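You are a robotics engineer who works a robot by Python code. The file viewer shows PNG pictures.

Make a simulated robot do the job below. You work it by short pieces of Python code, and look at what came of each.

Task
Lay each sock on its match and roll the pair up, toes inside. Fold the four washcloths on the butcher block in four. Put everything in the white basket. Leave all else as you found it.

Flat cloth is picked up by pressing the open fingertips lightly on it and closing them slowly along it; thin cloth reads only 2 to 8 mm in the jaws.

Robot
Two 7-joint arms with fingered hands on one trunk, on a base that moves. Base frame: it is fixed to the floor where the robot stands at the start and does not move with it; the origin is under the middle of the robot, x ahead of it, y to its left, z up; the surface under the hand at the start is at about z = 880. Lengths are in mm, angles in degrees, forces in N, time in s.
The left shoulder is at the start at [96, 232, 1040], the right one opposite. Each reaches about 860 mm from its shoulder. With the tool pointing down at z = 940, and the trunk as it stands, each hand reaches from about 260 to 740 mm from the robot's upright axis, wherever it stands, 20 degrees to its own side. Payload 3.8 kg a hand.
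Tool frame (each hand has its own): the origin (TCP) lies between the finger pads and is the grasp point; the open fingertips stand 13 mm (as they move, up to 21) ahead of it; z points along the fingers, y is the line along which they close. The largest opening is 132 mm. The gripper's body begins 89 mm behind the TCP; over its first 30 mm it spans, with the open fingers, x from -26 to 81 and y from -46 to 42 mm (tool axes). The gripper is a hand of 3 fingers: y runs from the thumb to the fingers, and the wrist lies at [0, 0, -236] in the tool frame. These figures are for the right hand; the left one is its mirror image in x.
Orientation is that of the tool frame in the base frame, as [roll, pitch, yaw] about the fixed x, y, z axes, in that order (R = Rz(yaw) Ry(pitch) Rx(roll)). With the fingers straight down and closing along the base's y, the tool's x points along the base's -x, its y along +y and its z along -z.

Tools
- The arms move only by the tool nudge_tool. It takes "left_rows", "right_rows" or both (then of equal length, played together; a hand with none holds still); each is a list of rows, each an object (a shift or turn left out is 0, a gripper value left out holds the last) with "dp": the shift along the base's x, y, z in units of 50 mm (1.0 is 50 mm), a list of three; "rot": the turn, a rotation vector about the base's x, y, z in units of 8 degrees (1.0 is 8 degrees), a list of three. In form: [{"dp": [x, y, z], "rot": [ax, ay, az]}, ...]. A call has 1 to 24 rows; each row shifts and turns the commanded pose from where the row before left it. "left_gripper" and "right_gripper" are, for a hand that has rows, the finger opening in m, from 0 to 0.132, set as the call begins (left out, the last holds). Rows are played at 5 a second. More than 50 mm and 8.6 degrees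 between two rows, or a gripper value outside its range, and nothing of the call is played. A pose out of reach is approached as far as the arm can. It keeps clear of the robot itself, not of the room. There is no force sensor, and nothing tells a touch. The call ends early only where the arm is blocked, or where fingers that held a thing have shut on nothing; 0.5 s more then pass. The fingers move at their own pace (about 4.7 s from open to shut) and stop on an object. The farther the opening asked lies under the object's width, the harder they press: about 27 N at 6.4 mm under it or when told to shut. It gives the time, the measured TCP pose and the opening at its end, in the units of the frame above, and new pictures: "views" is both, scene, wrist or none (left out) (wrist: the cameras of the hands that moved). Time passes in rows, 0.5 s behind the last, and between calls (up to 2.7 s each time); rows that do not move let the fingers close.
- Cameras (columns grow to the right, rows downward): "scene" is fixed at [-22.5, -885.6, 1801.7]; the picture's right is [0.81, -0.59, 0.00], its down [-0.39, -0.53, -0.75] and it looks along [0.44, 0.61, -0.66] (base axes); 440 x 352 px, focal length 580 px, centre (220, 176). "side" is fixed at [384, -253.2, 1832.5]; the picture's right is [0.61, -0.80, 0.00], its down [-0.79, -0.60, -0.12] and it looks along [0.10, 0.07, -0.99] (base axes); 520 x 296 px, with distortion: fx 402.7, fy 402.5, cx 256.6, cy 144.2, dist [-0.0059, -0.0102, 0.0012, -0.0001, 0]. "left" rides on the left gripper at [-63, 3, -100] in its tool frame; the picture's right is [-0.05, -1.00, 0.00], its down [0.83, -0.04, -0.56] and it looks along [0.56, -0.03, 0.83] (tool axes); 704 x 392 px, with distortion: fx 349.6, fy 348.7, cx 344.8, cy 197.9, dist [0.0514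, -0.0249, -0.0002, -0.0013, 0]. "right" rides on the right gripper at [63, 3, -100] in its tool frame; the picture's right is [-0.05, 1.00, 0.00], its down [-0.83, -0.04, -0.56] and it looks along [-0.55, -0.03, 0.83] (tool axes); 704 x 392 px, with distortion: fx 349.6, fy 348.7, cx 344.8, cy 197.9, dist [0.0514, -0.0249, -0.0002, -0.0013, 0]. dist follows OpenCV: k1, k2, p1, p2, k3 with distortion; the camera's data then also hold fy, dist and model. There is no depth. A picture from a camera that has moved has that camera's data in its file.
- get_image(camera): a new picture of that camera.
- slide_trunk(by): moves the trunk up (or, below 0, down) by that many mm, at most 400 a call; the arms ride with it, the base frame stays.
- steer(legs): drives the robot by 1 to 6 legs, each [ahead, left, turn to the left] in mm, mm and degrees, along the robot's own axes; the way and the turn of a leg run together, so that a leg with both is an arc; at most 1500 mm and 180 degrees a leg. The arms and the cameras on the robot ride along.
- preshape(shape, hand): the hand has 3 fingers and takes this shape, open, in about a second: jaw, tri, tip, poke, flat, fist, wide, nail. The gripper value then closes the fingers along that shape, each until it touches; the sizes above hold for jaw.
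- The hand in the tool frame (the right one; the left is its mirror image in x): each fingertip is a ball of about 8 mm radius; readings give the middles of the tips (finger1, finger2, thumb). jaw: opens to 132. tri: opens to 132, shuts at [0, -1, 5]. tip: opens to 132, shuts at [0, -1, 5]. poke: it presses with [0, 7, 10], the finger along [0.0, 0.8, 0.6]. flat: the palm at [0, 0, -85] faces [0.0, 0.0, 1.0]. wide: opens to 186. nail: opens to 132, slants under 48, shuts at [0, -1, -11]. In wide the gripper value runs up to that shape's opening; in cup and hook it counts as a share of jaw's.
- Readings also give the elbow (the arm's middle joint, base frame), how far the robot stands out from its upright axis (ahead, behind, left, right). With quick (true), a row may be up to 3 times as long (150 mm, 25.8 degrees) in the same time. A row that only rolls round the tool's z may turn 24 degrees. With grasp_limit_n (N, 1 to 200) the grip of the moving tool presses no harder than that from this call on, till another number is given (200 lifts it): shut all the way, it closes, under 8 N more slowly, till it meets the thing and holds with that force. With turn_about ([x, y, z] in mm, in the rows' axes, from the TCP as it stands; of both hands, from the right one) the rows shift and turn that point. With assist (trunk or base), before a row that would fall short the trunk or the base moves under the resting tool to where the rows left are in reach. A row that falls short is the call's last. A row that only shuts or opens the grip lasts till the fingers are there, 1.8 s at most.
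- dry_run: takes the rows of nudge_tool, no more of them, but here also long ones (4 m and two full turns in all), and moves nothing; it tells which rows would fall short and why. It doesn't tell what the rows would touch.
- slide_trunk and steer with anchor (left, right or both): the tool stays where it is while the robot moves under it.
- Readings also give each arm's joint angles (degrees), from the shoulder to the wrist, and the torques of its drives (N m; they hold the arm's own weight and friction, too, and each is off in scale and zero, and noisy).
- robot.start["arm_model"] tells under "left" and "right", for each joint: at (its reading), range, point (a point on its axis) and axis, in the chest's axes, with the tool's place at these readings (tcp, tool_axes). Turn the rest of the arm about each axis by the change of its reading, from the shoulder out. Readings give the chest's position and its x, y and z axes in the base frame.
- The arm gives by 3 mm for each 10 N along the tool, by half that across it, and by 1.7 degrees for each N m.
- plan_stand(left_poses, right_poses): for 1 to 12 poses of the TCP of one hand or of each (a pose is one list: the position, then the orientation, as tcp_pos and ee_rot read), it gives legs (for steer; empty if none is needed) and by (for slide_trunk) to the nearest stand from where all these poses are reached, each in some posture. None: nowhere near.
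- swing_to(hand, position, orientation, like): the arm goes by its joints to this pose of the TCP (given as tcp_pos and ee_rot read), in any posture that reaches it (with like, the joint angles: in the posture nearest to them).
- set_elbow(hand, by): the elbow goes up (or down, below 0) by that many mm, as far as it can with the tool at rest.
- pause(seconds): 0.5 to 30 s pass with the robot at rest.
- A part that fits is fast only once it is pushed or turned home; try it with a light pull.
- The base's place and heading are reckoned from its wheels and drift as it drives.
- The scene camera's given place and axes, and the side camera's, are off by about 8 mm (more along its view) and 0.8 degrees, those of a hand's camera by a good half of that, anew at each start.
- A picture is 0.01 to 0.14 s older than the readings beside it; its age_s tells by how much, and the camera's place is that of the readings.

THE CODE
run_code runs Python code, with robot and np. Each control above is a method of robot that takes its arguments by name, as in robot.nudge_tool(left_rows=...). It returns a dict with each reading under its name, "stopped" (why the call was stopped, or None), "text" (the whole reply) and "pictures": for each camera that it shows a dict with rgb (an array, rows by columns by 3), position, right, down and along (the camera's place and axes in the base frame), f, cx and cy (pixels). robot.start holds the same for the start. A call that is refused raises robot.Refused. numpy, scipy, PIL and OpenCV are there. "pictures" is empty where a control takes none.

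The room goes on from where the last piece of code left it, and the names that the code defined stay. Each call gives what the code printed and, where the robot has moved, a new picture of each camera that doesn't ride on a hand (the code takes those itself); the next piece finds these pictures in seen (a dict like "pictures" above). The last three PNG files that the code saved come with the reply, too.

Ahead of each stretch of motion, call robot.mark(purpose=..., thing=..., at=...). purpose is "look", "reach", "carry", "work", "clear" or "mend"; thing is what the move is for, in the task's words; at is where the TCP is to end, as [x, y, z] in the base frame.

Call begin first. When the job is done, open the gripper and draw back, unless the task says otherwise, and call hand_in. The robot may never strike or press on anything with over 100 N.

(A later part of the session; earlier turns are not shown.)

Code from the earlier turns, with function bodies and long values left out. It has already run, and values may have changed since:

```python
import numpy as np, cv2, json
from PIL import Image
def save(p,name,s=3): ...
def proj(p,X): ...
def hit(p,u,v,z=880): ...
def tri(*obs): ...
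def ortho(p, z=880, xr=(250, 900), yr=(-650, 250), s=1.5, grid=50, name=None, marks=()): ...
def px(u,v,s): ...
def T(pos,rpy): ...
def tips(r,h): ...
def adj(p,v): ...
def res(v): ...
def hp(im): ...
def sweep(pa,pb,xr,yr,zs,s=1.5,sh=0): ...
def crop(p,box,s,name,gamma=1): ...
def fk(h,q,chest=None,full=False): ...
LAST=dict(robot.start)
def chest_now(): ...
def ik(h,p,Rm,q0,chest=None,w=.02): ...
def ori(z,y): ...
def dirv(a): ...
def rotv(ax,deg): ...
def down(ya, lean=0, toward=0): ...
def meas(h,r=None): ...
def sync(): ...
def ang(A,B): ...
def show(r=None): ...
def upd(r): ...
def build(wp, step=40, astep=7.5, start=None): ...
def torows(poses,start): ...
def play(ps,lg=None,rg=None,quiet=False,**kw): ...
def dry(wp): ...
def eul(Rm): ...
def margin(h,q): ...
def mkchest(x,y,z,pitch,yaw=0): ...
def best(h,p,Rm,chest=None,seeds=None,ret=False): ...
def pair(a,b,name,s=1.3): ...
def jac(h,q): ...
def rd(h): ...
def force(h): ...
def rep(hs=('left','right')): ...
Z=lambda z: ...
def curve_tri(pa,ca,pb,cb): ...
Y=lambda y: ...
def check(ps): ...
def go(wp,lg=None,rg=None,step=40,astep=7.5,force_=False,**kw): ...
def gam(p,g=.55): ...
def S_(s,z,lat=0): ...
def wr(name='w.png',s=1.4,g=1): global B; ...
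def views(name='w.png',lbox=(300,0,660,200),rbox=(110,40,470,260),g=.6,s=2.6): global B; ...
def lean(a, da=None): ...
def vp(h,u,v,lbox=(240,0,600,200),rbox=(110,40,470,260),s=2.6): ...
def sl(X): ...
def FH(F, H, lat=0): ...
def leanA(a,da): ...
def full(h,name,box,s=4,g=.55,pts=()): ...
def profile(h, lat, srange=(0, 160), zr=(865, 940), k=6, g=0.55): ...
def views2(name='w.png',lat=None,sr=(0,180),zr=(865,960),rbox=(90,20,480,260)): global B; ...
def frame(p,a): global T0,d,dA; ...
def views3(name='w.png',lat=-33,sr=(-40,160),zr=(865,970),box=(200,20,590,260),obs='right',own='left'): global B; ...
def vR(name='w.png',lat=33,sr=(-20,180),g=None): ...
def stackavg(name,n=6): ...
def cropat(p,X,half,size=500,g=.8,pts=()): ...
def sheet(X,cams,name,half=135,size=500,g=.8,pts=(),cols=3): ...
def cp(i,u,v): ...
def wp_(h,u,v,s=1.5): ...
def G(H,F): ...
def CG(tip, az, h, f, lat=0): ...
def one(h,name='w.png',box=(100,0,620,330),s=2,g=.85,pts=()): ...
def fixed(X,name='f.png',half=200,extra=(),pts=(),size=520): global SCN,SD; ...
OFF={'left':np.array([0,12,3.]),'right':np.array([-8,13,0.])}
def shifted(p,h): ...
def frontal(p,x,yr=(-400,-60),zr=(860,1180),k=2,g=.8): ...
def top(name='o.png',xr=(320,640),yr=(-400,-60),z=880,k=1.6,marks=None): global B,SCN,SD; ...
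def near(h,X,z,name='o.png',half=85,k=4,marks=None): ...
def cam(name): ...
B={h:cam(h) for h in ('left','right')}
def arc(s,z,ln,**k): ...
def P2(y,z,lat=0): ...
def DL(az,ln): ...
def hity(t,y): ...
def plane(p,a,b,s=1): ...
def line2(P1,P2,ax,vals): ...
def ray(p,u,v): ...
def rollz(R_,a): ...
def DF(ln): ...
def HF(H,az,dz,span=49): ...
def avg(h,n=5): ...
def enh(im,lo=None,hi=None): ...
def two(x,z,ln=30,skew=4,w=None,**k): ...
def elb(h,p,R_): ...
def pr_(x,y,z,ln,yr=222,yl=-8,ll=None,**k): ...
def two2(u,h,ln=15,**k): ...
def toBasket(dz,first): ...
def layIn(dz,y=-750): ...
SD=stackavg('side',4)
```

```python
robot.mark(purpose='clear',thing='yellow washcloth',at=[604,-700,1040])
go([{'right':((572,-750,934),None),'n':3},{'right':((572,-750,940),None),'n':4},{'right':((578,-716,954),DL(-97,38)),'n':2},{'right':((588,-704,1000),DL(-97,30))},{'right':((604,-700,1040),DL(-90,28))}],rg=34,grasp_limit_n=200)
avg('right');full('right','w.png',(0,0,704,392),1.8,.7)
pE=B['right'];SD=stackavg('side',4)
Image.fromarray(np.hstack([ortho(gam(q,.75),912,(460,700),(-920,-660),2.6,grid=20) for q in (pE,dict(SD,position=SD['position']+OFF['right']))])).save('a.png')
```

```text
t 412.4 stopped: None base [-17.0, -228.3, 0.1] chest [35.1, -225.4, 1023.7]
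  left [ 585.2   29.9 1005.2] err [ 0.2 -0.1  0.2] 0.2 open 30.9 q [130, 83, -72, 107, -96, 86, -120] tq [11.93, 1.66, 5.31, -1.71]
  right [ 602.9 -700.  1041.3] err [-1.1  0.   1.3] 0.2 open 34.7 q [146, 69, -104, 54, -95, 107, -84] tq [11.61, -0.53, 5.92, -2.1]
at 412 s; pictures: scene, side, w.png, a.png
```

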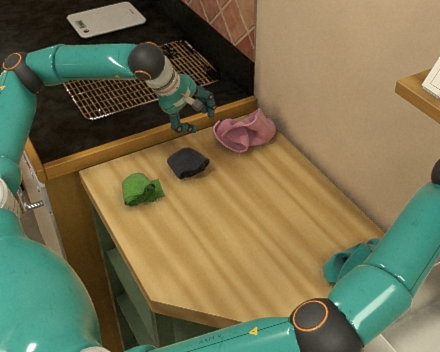

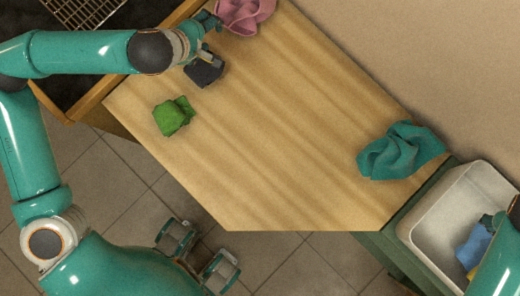

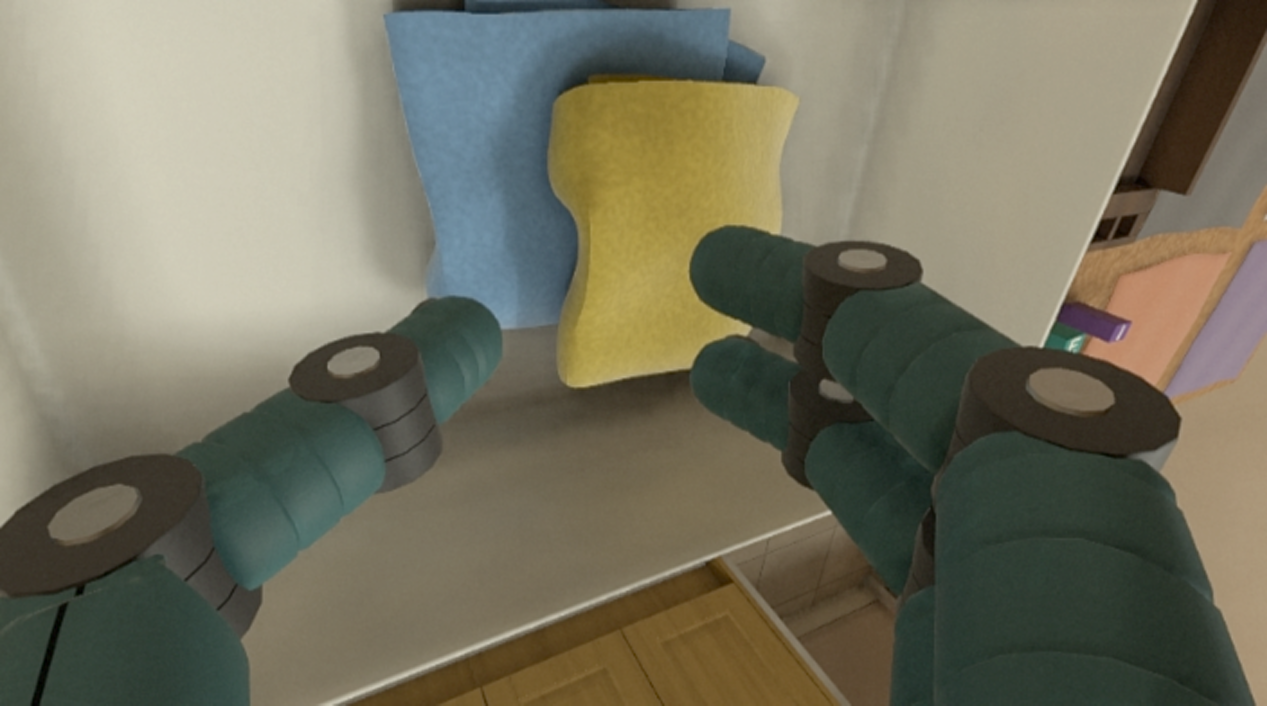

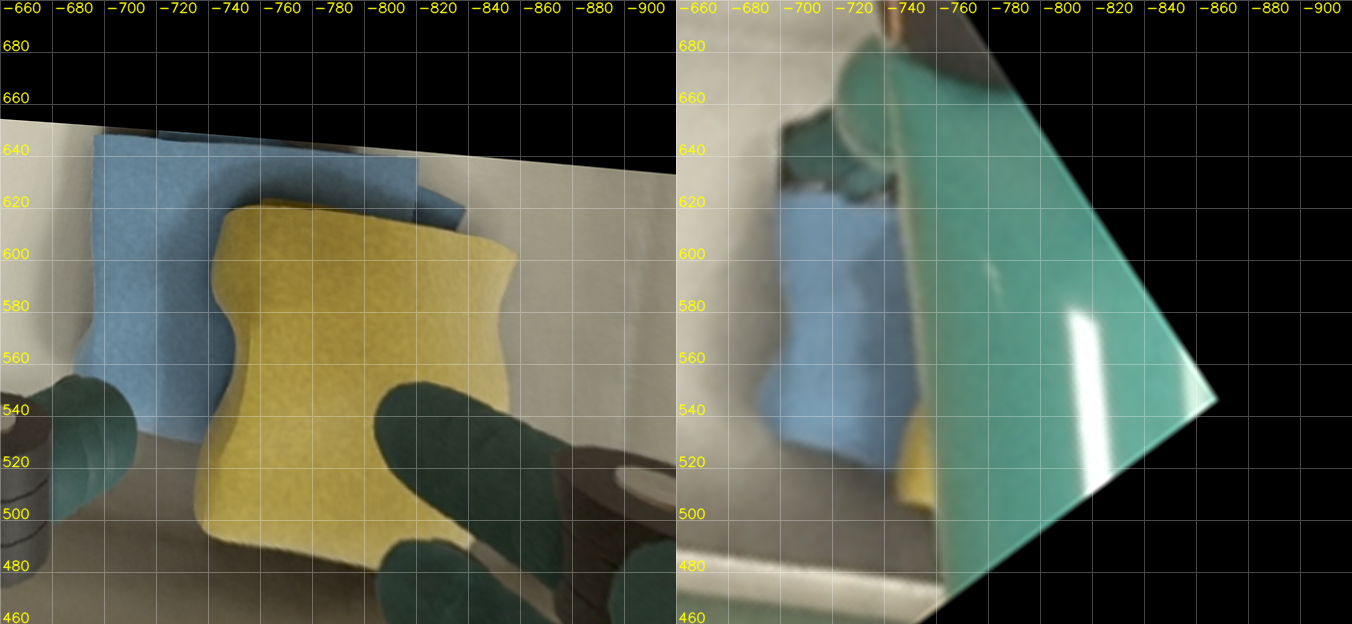

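```python
avg('left');SD=stackavg('side',8);SCN=stackavg('scene',8)
pPk=shifted(B['left'],'left')
sheet((720,45,905),[SD,SCN,pPk],'f.png',half=105,size=640,cols=3)
```

```text
at 412 s; pictures: f.png
```

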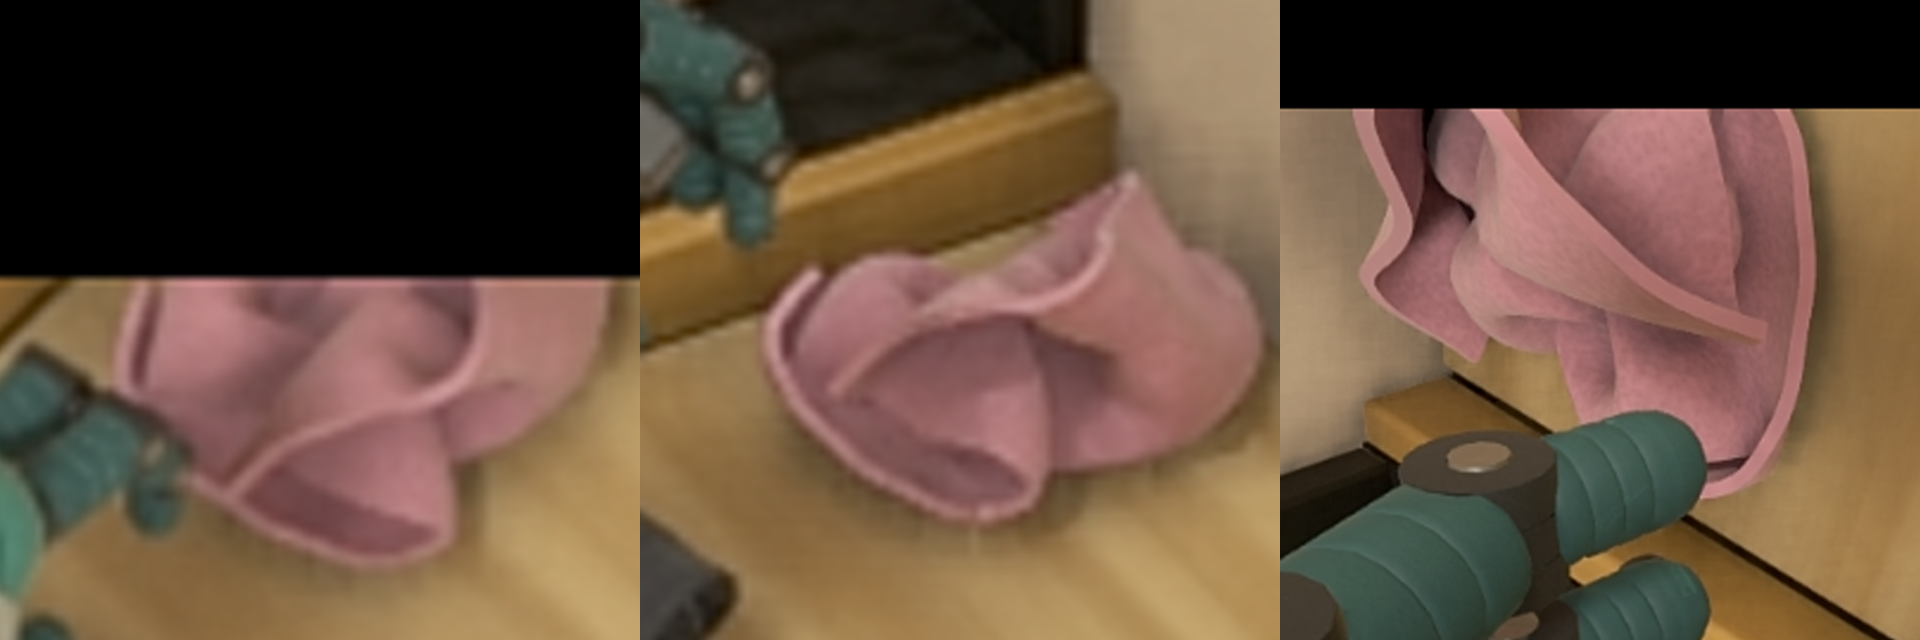

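```python
def T3(*a):
    X,e=tri(*[cp(*t) for t in a]);return X.round(),np.round(e,1)
print('P1',T3((0,232,495),(1,833,392),(2,1765,332)))
print('P3',T3((2,1480,358),(1,1060,215)), T3((2,1364,278),(1,1133,175)))
print('P2',T3((1,820,270),(0,150,265)))
# curves: match rim between the side and left pictures along epipolar lines
def curve(i,pa,j,pb):
    pb=np.array(pb,float);t=np.linspace(0,len(pb)-1,200);q=np.stack([np.interp(t,range(len(pb)),pb[:,k]) for k in (0,1)],1)
    for a in pa:
        r=[tri(cp(i,*a),cp(j,*b)) for b in q];k=np.argmin([x[1][0] for x in r]);print(a,r[k][0].round(),round(r[k][1][0],1),q[k].round())
print('rim');curve(1,[(850,368),(880,345),(920,325),(970,315),(1020,312),(1070,295)],0,[(232,495),(262,462),(300,437),(360,415),(430,400),(470,372),(483,325),(478,280)])
print('other edge');curve(0,[(250,450),(275,410),(300,375),(330,340)],2,[(1762,345),(1700,332),(1630,315),(1570,298),(1520,270),(1485,235),(1478,180)])
```

```text
P1 (array([655.,  28., 916.]), array([1.3, 0.7, 1.9]))
P3 (array([795.,  86., 890.]), array([0.3, 0.3])) (array([796.,  49., 928.]), array([0.8, 0.8]))
P2 (array([704., 100., 900.]), array([0.1, 0.1]))
rim
(850, 368) [661.  26. 925.] 0.1 [249. 476.]
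(880, 345) [669.  21. 933.] 0.1 [277. 452.]
(920, 325) [679.  13. 941.] 0.1 [317. 431.]
(970, 315) [691.   4. 945.] 0.1 [367. 414.]
(1020, 312) [703.  -8. 948.] 0.2 [421. 402.]
(1070, 295) [717. -15. 952.] 0.1 [468. 373.]
other edge
(250, 450) [676.  39. 896.] 0.0 [1736.  340.]
(275, 410) [691.  41. 898.] 0.0 [1692.  330.]
(300, 375) [702.  39. 906.] 0.0 [1645.  319.]
(330, 340) [711.  34. 920.] 0.0 [1584.  302.]
at 412 s; pictures: none, as the robot has not moved
```

```python
print('cone');curve(1,[(945,455),(975,458),(1005,468),(1028,488)],0,[(290,468),(340,500),(400,520),(445,535)])
print('ring');curve(1,[(790,385),(830,430),(880,475),(940,510)],0,[(115,370),(135,420),(180,462),(240,510),(300,552),(370,568),(440,545)])
a_=np.array([.80,.27,-.53]);a_/=np.linalg.norm(a_);n_=np.array([.02,.87,.5]);n_-=a_*(n_@a_);n_/=np.linalg.norm(n_)
RP=ori(a_,n_);pP=np.array([679,21,928.])+OFF['left']-4.5*a_
elb('left',pP,RP)
robot.mark(purpose='reach',thing='pink washcloth',at=list(pP-40*a_))
go([{'right':((575,-640,1062),down(270,28,-70)),'left':((600,22,1000),down(30,36,10)),'n':3},{'right':((530,-530,1062),down(272,22,-30)),'left':((620,18,985),down(65,45,15)),'n':3},{'right':((480,-430,1035),down(272,15,0)),'left':(pP-40*a_,RP),'n':4}],lg=24)
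one('left','w.png',(0,0,704,392),1.8,.8,pts=[t+40*a_ for t in tips(LAST,'left')])
```

```text
cone
(945, 455) [682.   5. 893.] 0.0 [351. 504.]
(975, 458) [684.  -9. 899.] 0.0 [389. 516.]
(1005, 468) [687. -20. 901.] 0.0 [423. 528.]
(1028, 488) [692. -25. 893.] 0.4 [445. 535.]
ring
(790, 385) [659.  56. 900.] 0.0 [173. 455.]
(830, 430) [659.  35. 895.] 0.0 [228. 501.]
(880, 475) [660.  10. 892.] 0.0 [295. 549.]
(940, 510) [671.  -8. 884.] 0.1 [362. 566.]
left [675.  32. 933.] q [ 127.   73.  -92.  110. -138.   76.  -31.] minmargin 26.0 err 0.0 elbow [ 321.  212. 1110.]
t 415.6 stopped: None base [-17.0, -228.2, 0.1] chest [35.2, -225.3, 1023.5]
  left [644.1  21.4 954.5] err [ 0.8  0.5 -0.2] 0.3 open 24.8 q [120, 75, -78, 116, -137, 86, -34] tq [13.66, 3.11, 5.67, -1.23]
  right [ 478.5 -430.6 1035.3] err [-1.5 -0.6  0.3] 0.2 open 34.7 q [152, 81, -87, 109, -70, 94, -31] tq [8.43, -1.17, 7.69, -4.34]
at 416 s; pictures: scene, side, w.png
```

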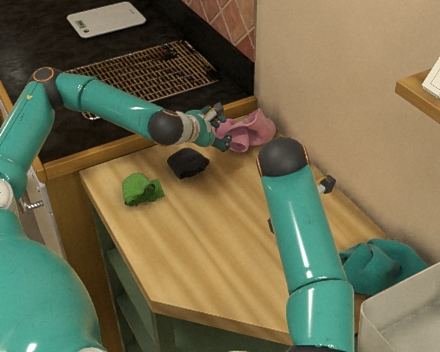

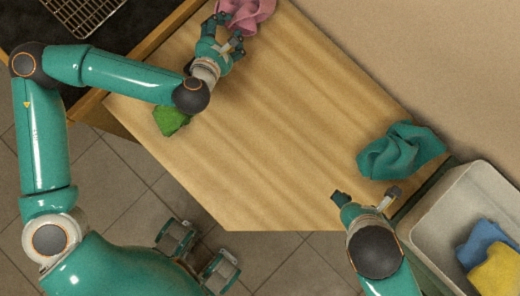

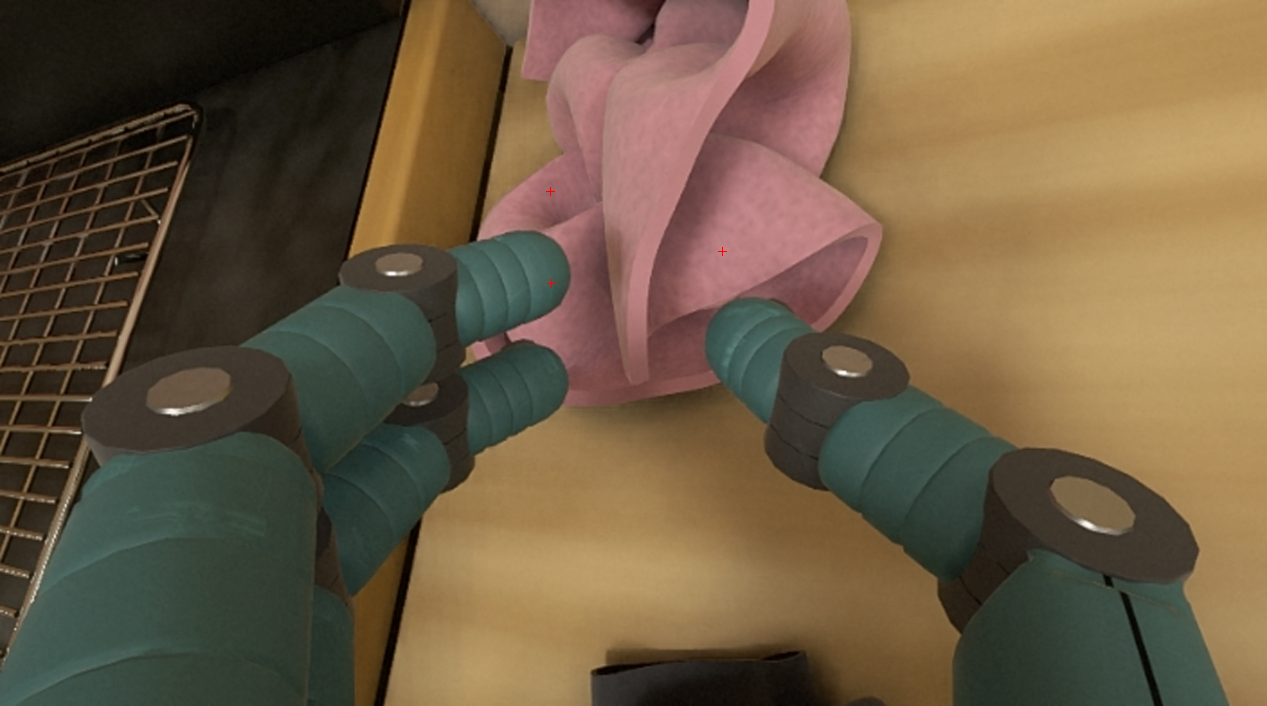

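```python
pP2=pP+5*a_+RP[:,0]*2
robot.mark(purpose='reach',thing='pink washcloth',at=list(pP2))
go([{'left':(pP2,RP),'n':3}],quiet=True)
one('left','a.png',(100,0,600,330),1.6,.8)
go([{'left':(pP2,RP),'n':7}],lg=0,grasp_limit_n=25)
print(np.round(LAST['left_fingertips'],1))
one('left','w.png',(100,0,600,330),1.6,.8)
```

```text
t 419.9 stopped: None base [-17.0, -228.2, 0.1] chest [35.2, -225.2, 1023.5]
  left [678.4  33.9 929.7] err [ 0.2 -0.1  0.3] 0.3 open 0.0 q [117, 73, -79, 109, -140, 80, -36] tq [13.79, 3.81, 5.77, -0.95]
  right [ 478.6 -430.7 1035.3] err [-1.4 -0.7  0.3] 0.3 open 34.7 q [152, 81, -88, 109, -70, 94, -31] tq [8.84, -0.79, 7.82, -3.95]
[[-12.2   5.9   5.5]
 [ 11.    4.6   4.9]
 [ -0.4  -8.2   4.4]]
at 420 s; pictures: scene, side, a.png, w.png
```

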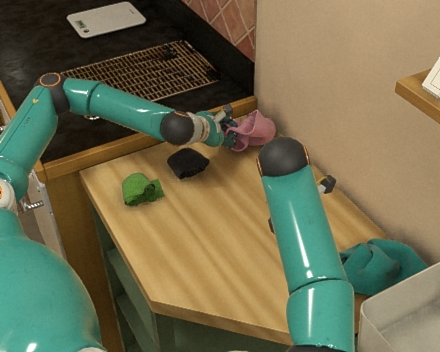

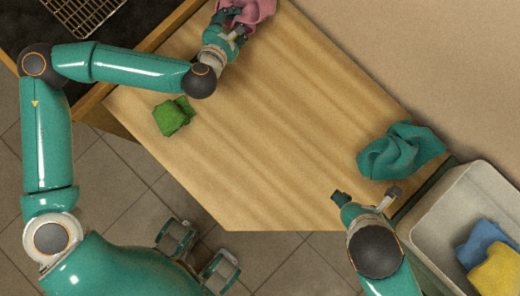

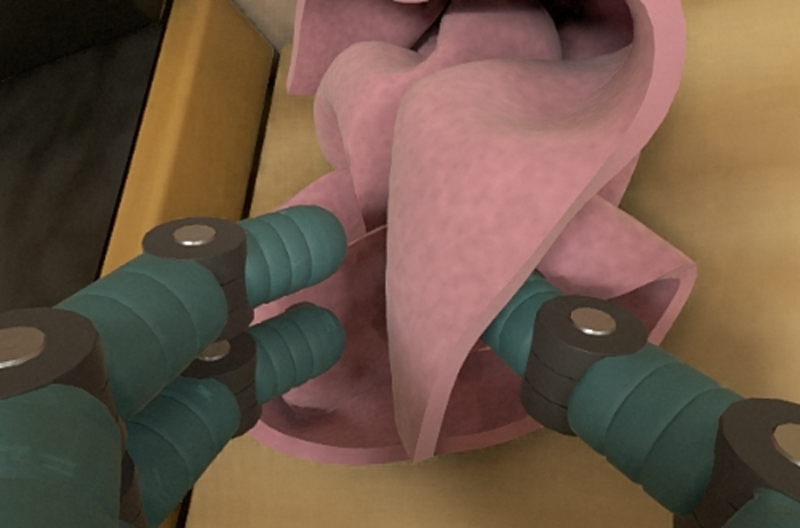

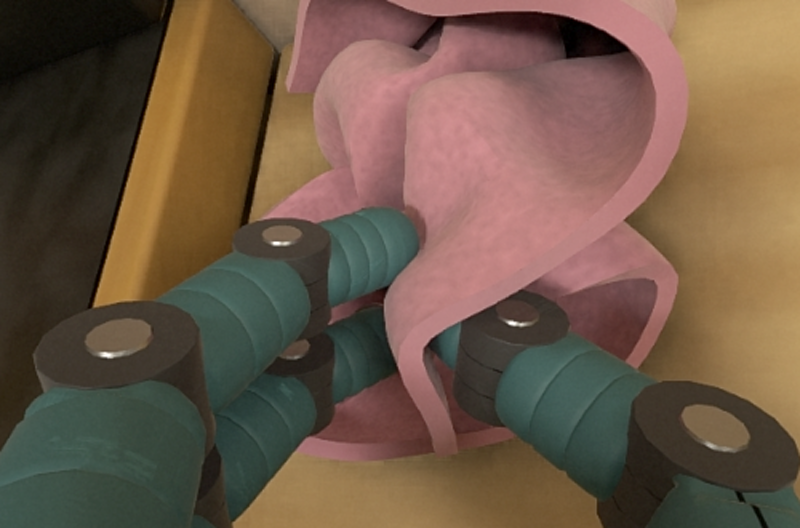

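```python
wp=[{'left':((680,20,975),down(75,48,15)),'n':2},{'left':((670,-50,1060),down(50,38,5))},{'left':((610,-140,1150),down(22,36,-5))},{'left':((510,-170,1215),down(0,36,-10))}]
for w in wp: elb('left',*w['left'])
robot.mark(purpose='carry',thing='pink washcloth',at=[510,-170,1215])
go(wp,step=30)
print(np.round(LAST['left_fingertips'],1))
fixed((505,-200,1050),half=220,size=700)
fixed((505,-200,1050),half=220,size=700)
wr('w.png',1.2,.8)
```

```text
left [680.  20. 975.] q [ 127.   73.  -81.  101. -121.   78.  -44.] minmargin 37.0 err 0.0 elbow [ 323.  207. 1117.]
left [ 670.  -50. 1060.] q [ 138.   64.  -76.   85. -102.   85.  -77.] minmargin 30.0 err 0.0 elbow [ 342.  156. 1158.]
left [ 610. -140. 1150.] q [ 148.   55.  -72.   80.  -93.   94. -100.] minmargin 21.0 err 0.0 elbow [ 339.  104. 1207.]
left [ 510. -170. 1215.] q [ 157.   55.  -67.   86.  -84.  103. -112.] minmargin 12.0 err 0.0 elbow [ 311.   99. 1247.]
t 423.6 stopped: None base [-17.0, -228.2, 0.1] chest [35.3, -225.2, 1023.7]
  left [ 509.8 -169.9 1215. ] err [-0.2  0.1  0. ] 0.3 open 0.0 q [156, 54, -64, 86, -86, 105, -112] tq [12.77, 1.27, 4.11, -2.79]
  right [ 478.2 -430.3 1034.9] err [-1.8 -0.3 -0.1] 0.3 open 34.7 q [152, 81, -88, 110, -70, 94, -31] tq [8.75, -0.85, 7.72, -3.81]
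[[-12.2   5.9   5.5]
 [ 11.8   4.3   5.4]
 [  0.   -7.2   4.9]]
at 429 s; pictures: scene, side, f.png, w.png
```

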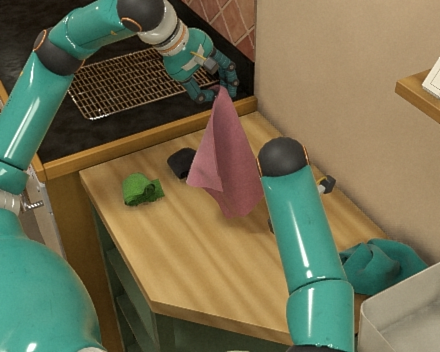

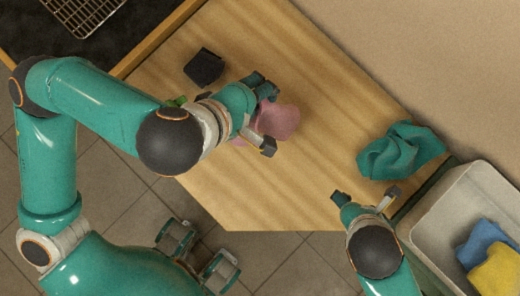

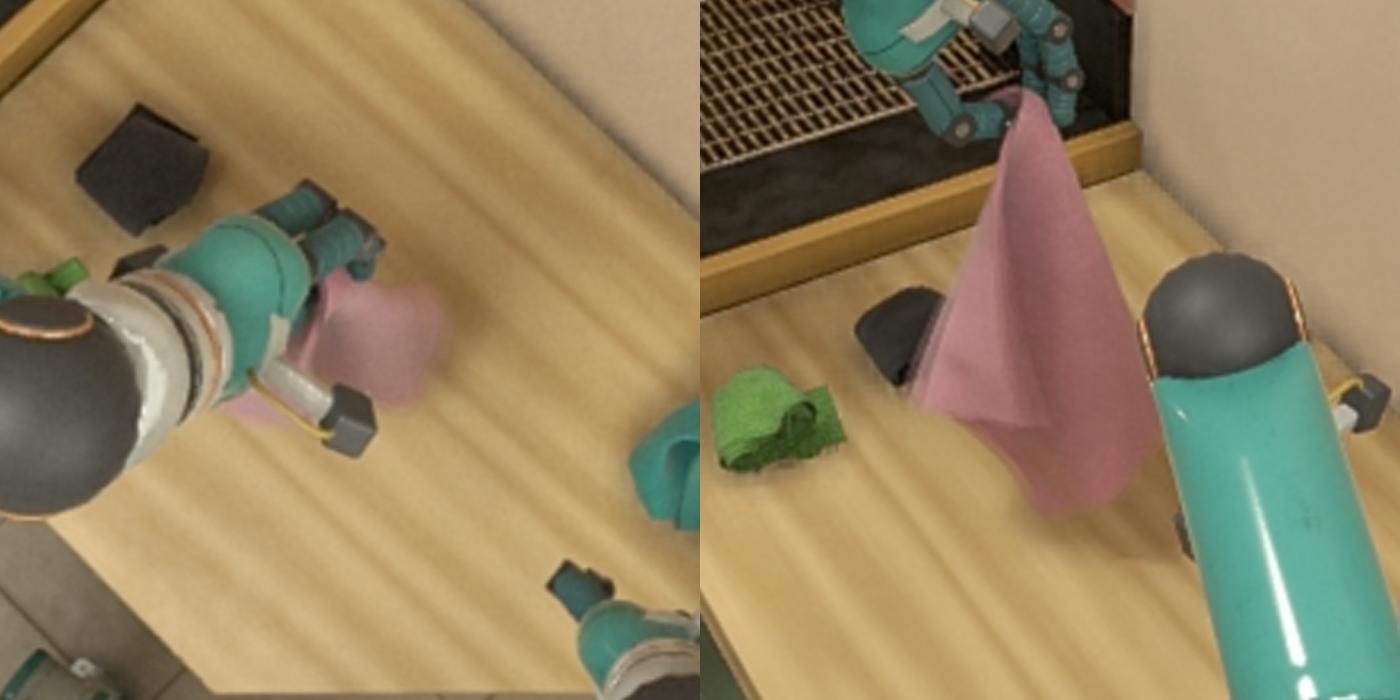

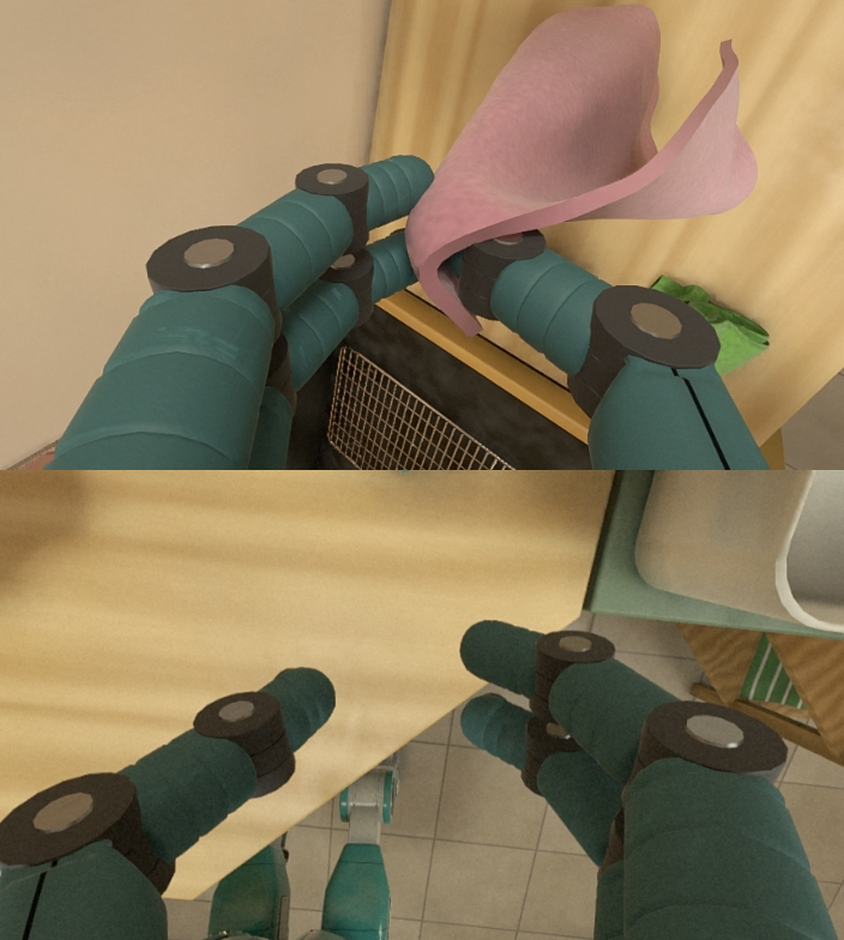

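```python
for i in range(6): cam('left')
avg('left',3);SD=stackavg('side',3);SCN=stackavg('scene',4);pPk=shifted(B['left'],'left')
sheet((465,-210,1010),[SD,SCN,pPk],'f.png',half=90,size=640,cols=3)
```

```text
at 432 s; pictures: f.png
```

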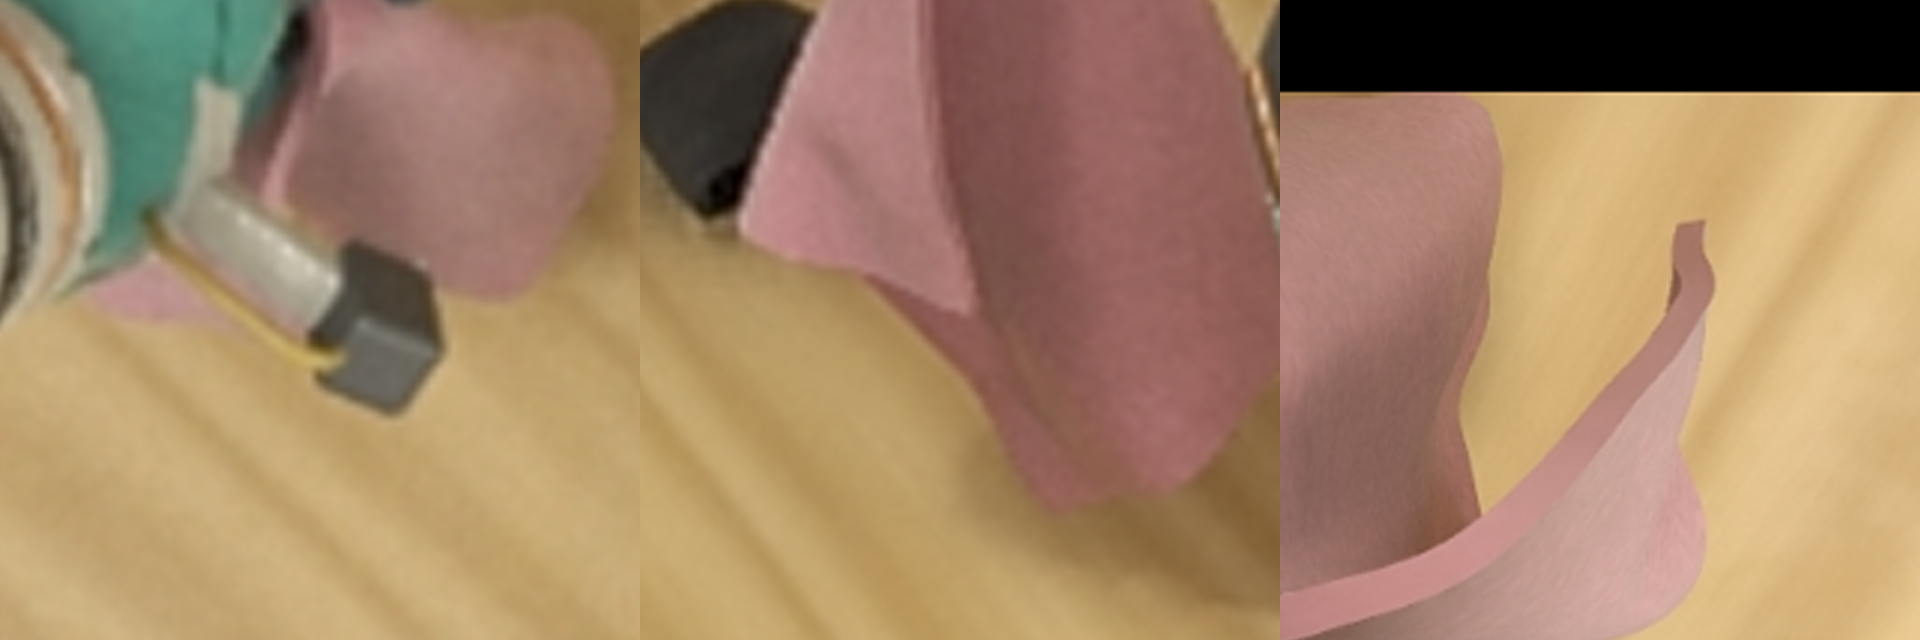

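```python
print('P3',T3((1,977,316),(2,1690,221)))
print('rim');curve(1,[(970,270),(955,220),(940,160),(932,90),(927,10)],2,[(1690,221),(1695,285),(1660,350),(1600,425),(1520,520),(1420,580),(1290,612)])
print('bottom');curve(1,[(920,297),(865,272),(800,258),(745,235)],2,[(1690,221),(1682,300),(1690,380),(1680,440),(1705,520),(1695,590),(1640,635)])
```

```text
P3 (array([ 456., -231., 1033.]), array([0.3, 0.3]))
rim
(970, 270) [ 455. -229. 1049.] 0.0 [1691.  236.]
(955, 220) [ 453. -225. 1065.] 0.1 [1693.  263.]
(940, 160) [ 453. -220. 1084.] 0.0 [1685.  304.]
(932, 90) [ 453. -217. 1105.] 0.0 [1665.  342.]
(927, 10) [ 455. -213. 1129.] 0.0 [1630.  388.]
bottom
(920, 297) [ 450. -212. 1029.] 0.0 [1685.  329.]
(865, 272) [ 444. -195. 1029.] 0.1 [1683.  423.]
(800, 258) [ 434. -178. 1028.] 0.0 [1703.  514.]
(745, 235) [ 431. -153. 1020.] 0.0 [1667.  613.]
at 432 s; pictures: none, as the robot has not moved
```

```python
a_=np.array([-.30,.94,-.13]);a_/=np.linalg.norm(a_);n_=np.array([.95,.31,0]);n_-=a_*(n_@a_);n_/=np.linalg.norm(n_)
pQ=np.array([448.3,-207,1055.5])+OFF['right']-4.5*a_
for s in (1,-1):
    best('right',pQ,ori(a_,s*n_));best('right',pQ-45*a_,ori(a_,s*n_))
    best('right',(420,-335,1135),down(15 if s>0 else 195,28,10));best('right',(450,-345,900),down(15 if s>0 else 195,35,20))
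```

```text
right [ 442. -198. 1056.] q [  87.   49.  -24.  101.  -47.   64. -136.] minmargin 36.0 err 0.0 elbow [ 350. -614.  926.]
right [ 455. -241. 1062.] q [  86.   55.  -23.   98.  -40.   69. -140.] minmargin 32.0 err 0.0 elbow [ 339. -638.  939.]
right [ 420. -335. 1135.] q [ 154.   70.  -65.  112.  -71.  103. -114.] minmargin 12.0 err 0.0 elbow [ 287. -626. 1222.]
right [ 450. -345.  900.] q [ 114.   78.  -63.  142. -108.   80. -100.] minmargin 2.0 err 0.0 elbow [ 303. -690. 1083.]
right [ 442. -198. 1056.] q [101.  65. -50. 102. -22.  53.  25.] minmargin 42.0 err 0.0 elbow [ 341. -654. 1013.]
right [ 455. -241. 1062.] q [ 99.  68. -48.  98. -19.  60.  22.] minmargin 46.0 err 0.0 elbow [ 326. -672. 1016.]
right [ 420. -335. 1135.] q [154.  70. -65. 112. -71. 103.  66.] minmargin 12.0 err 0.0 elbow [ 287. -626. 1222.]
right [ 450. -345.  900.] q [ 114.   77.  -63.  142. -108.   80.   79.] minmargin 2.0 err 0.0 elbow [ 304. -690. 1082.]
at 432 s; pictures: none, as the robot has not moved
```

```python
RQ=ori(a_,-n_)
robot.mark(purpose='reach',thing='pink washcloth',at=list(pQ-45*a_))
go([{'right':((474,-345,1055),down(238,42,90))},{'right':(pQ-45*a_,RQ)}],rg=26,astep=8.3)
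print(LAST['right_elbow'])
one('right','w.png',(0,0,704,392),1.8,.8,pts=[t+45*a_ for t in tips(LAST,'right')])
B['left']=cam('left');full('left','a.png',(300,0,704,250),2.5,.8,pts=[t+45*a_-OFF['right']+OFF['left'] for t in tips(LAST,'right')]+[t-OFF['right']+OFF['left'] for t in tips(LAST,'right')])
```

```text
t 435.6 stopped: None base [-17.0, -228.2, 0.1] chest [35.3, -225.2, 1023.4]
  left [ 510.2 -169.8 1214.9] err [ 0.2  0.2 -0.1] 0.4 open 0.0 q [156, 54, -64, 86, -86, 105, -112] tq [12.67, 1.79, 3.97, -2.37]
  right [ 454.3 -241.1 1062.4] err [-0.9 -0.3  0.4] 0.2 open 24.1 q [122, 76, -82, 99, 5, 57, 2] tq [10.61, 2.35, 9.65, -1.94]
[313.0, -676.1, 1098.0]
at 436 s; pictures: scene, side, w.png, a.png
```

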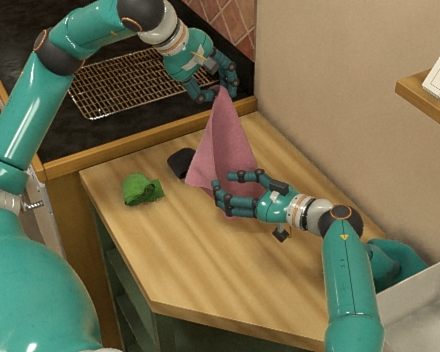

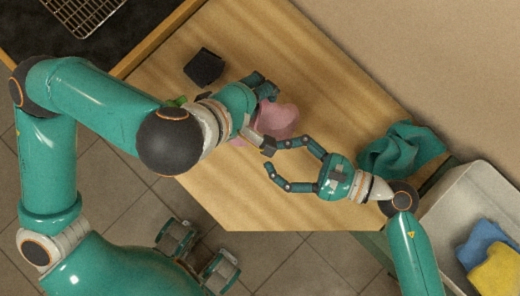

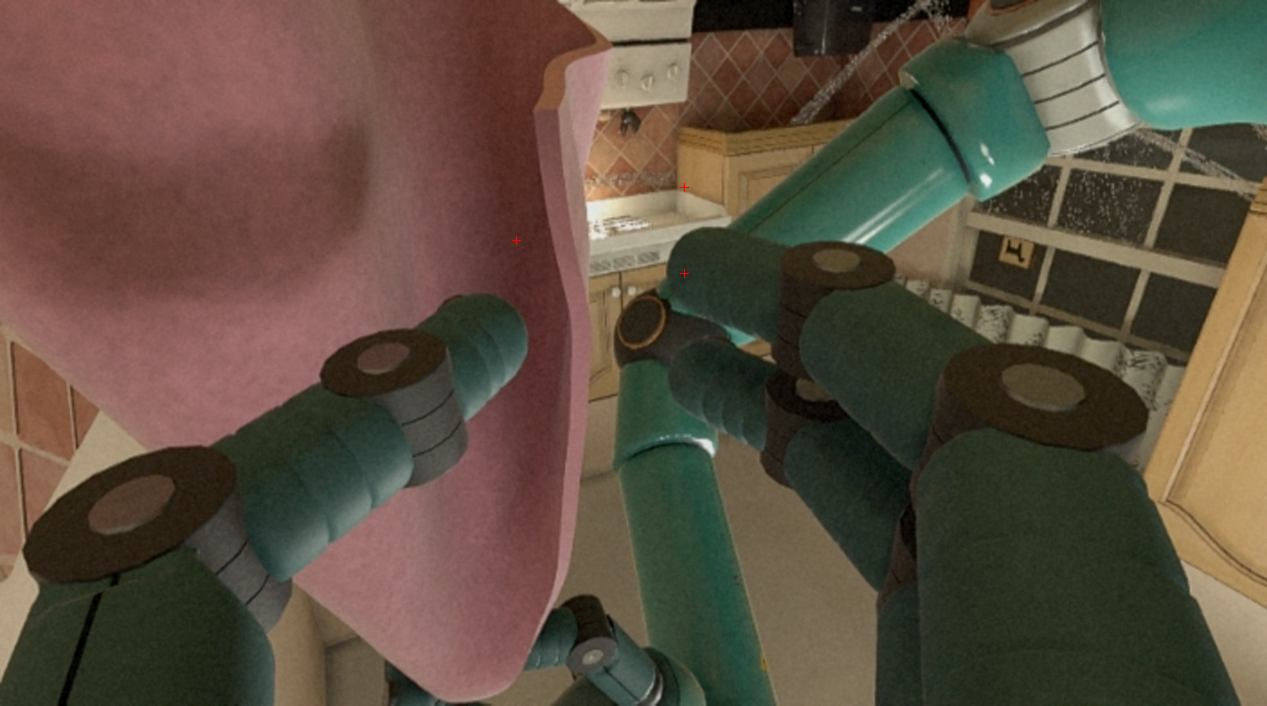

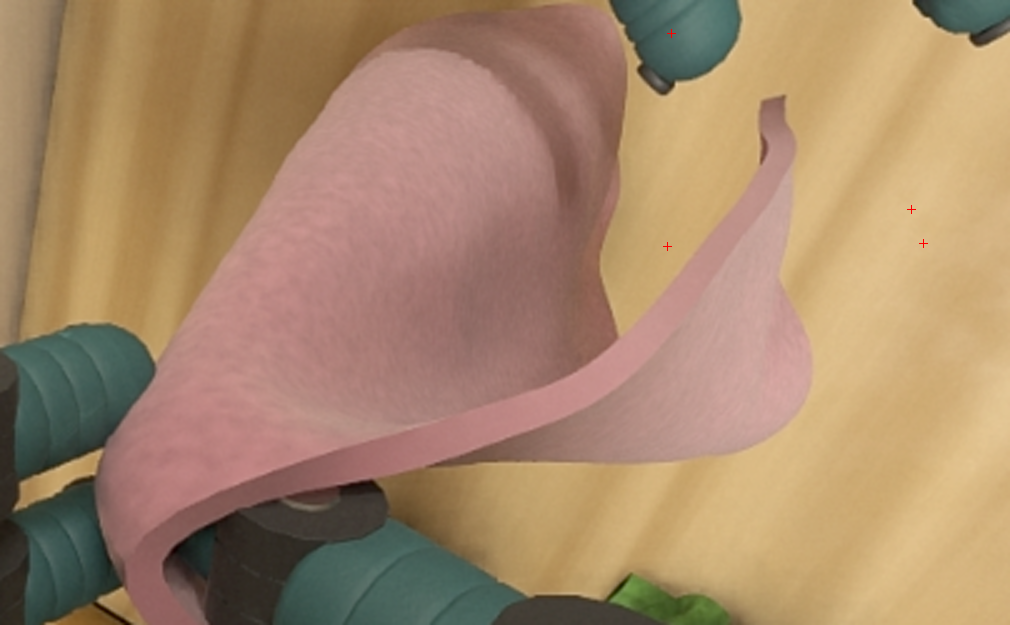

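```python
pQ2=pQ-RQ[:,1]*3.5-Z(2)+a_*1
robot.mark(purpose='reach',thing='pink washcloth',at=list(pQ2))
go([{'right':(pQ2-25*a_,RQ),'n':1},{'right':(pQ2,RQ),'n':2}],quiet=True)
go([{'right':(pQ2,RQ),'n':7}],rg=0,grasp_limit_n=25)
print(np.round(LAST['right_fingertips'],1))
wr('w.png',1.3,.8)
```

```text
t 440.1 stopped: None base [-17.0, -228.2, 0.1] chest [35.3, -225.2, 1023.0]
  left [ 510.  -169.8 1215. ] err [0.  0.2 0. ] 0.3 open 0.0 q [156, 54, -64, 86, -86, 105, -112] tq [12.53, 1.75, 4.04, -2.37]
  right [ 443.3 -197.  1054.5] err [-1.4 -0.8  0.5] 0.2 open 0.0 q [123, 71, -83, 102, 5, 50, 1] tq [11.3, 2.3, 9.59, -1.65]
[[ 12.4   6.4   6.7]
 [-12.1   5.2   6.5]
 [  0.   -7.4   4.4]]
at 441 s; pictures: scene, side, w.png
```

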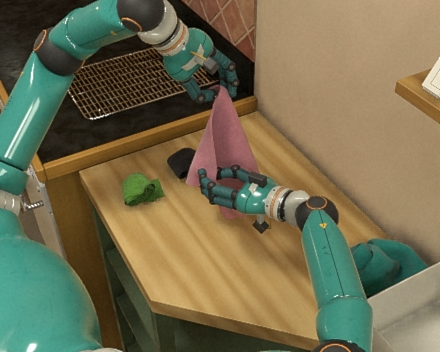

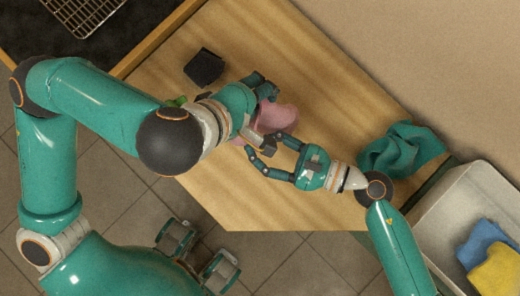

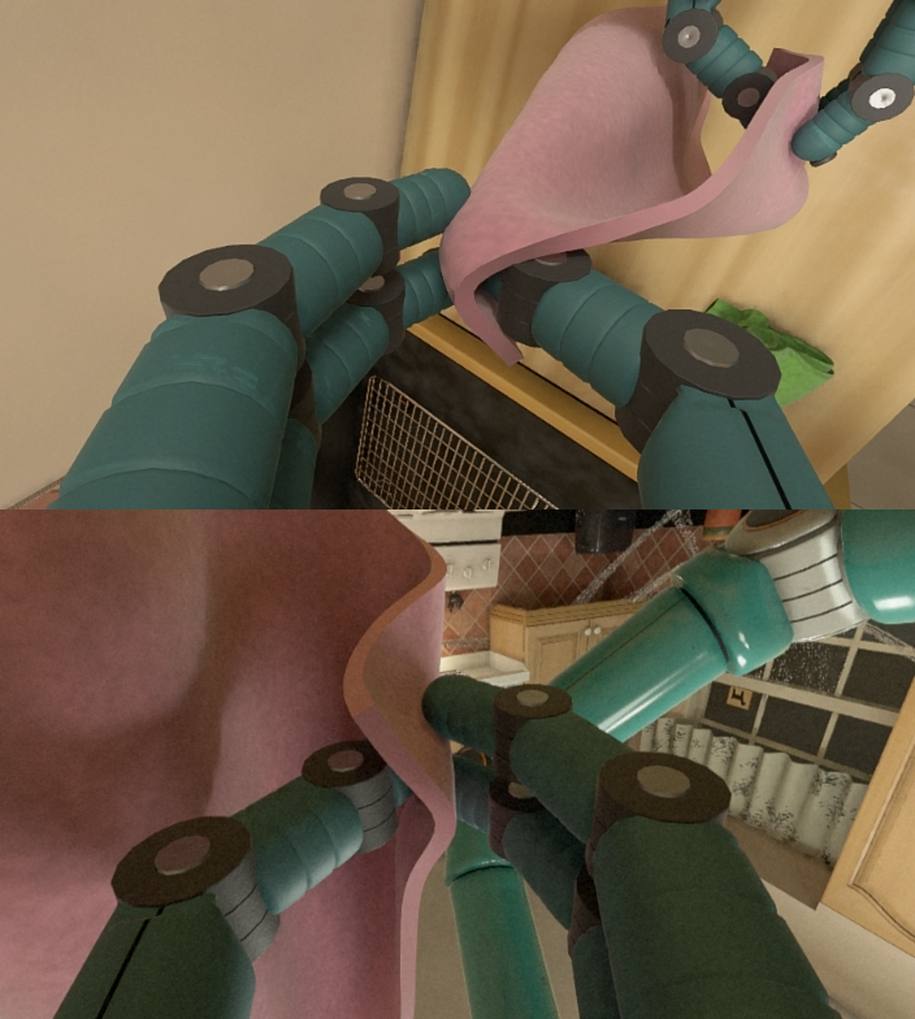

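```python
YW=[-5,183];TW=[-25,5];hw=94;yc=-232
robot.mark(purpose='work',thing='pink washcloth',at=[416,-326,1140])
go([{'left':((475,-155,1185),down(-2,33,-15)),'right':((435,-275,1090),down(192,46,80))},two(420,1140,28)],step=32,astep=8)
print(np.round(LAST['left_fingertips'],1),np.round(LAST['right_fingertips'],1),LAST['left_elbow'])
for i in range(4): cam('left')
fixed((430,-245,1030),half=190,size=700)
wr('w.png',1.2,.8)
```

```text
t 443.4 stopped: None base [-17.0, -228.2, 0.1] chest [35.4, -225.1, 1022.3]
  left [ 424.1 -138.4 1142.9] err [ 0.1 -0.4 -0.1] 0.1 open 0.0 q [148, 67, -56, 109, -71, 102, -103] tq [11.13, 0.68, 3.7, -3.33]
  right [ 413.9 -326.1 1141.1] err [-2.1 -0.1  1.1] 0.2 open 0.0 q [164, 68, -76, 111, -68, 100, 77] tq [7.99, -0.43, 5.46, -5.83]
[[-12.2   5.9   5.5]
 [ 11.8   4.3   5.4]
 [  0.   -7.2   4.9]] [[ 12.4   6.4   6.7]
 [-12.1   5.2   6.5]
 [  0.5  -5.7   5. ]] [305.9, 168.1, 1204.2]
at 445 s; pictures: scene, side, f.png, w.png
```

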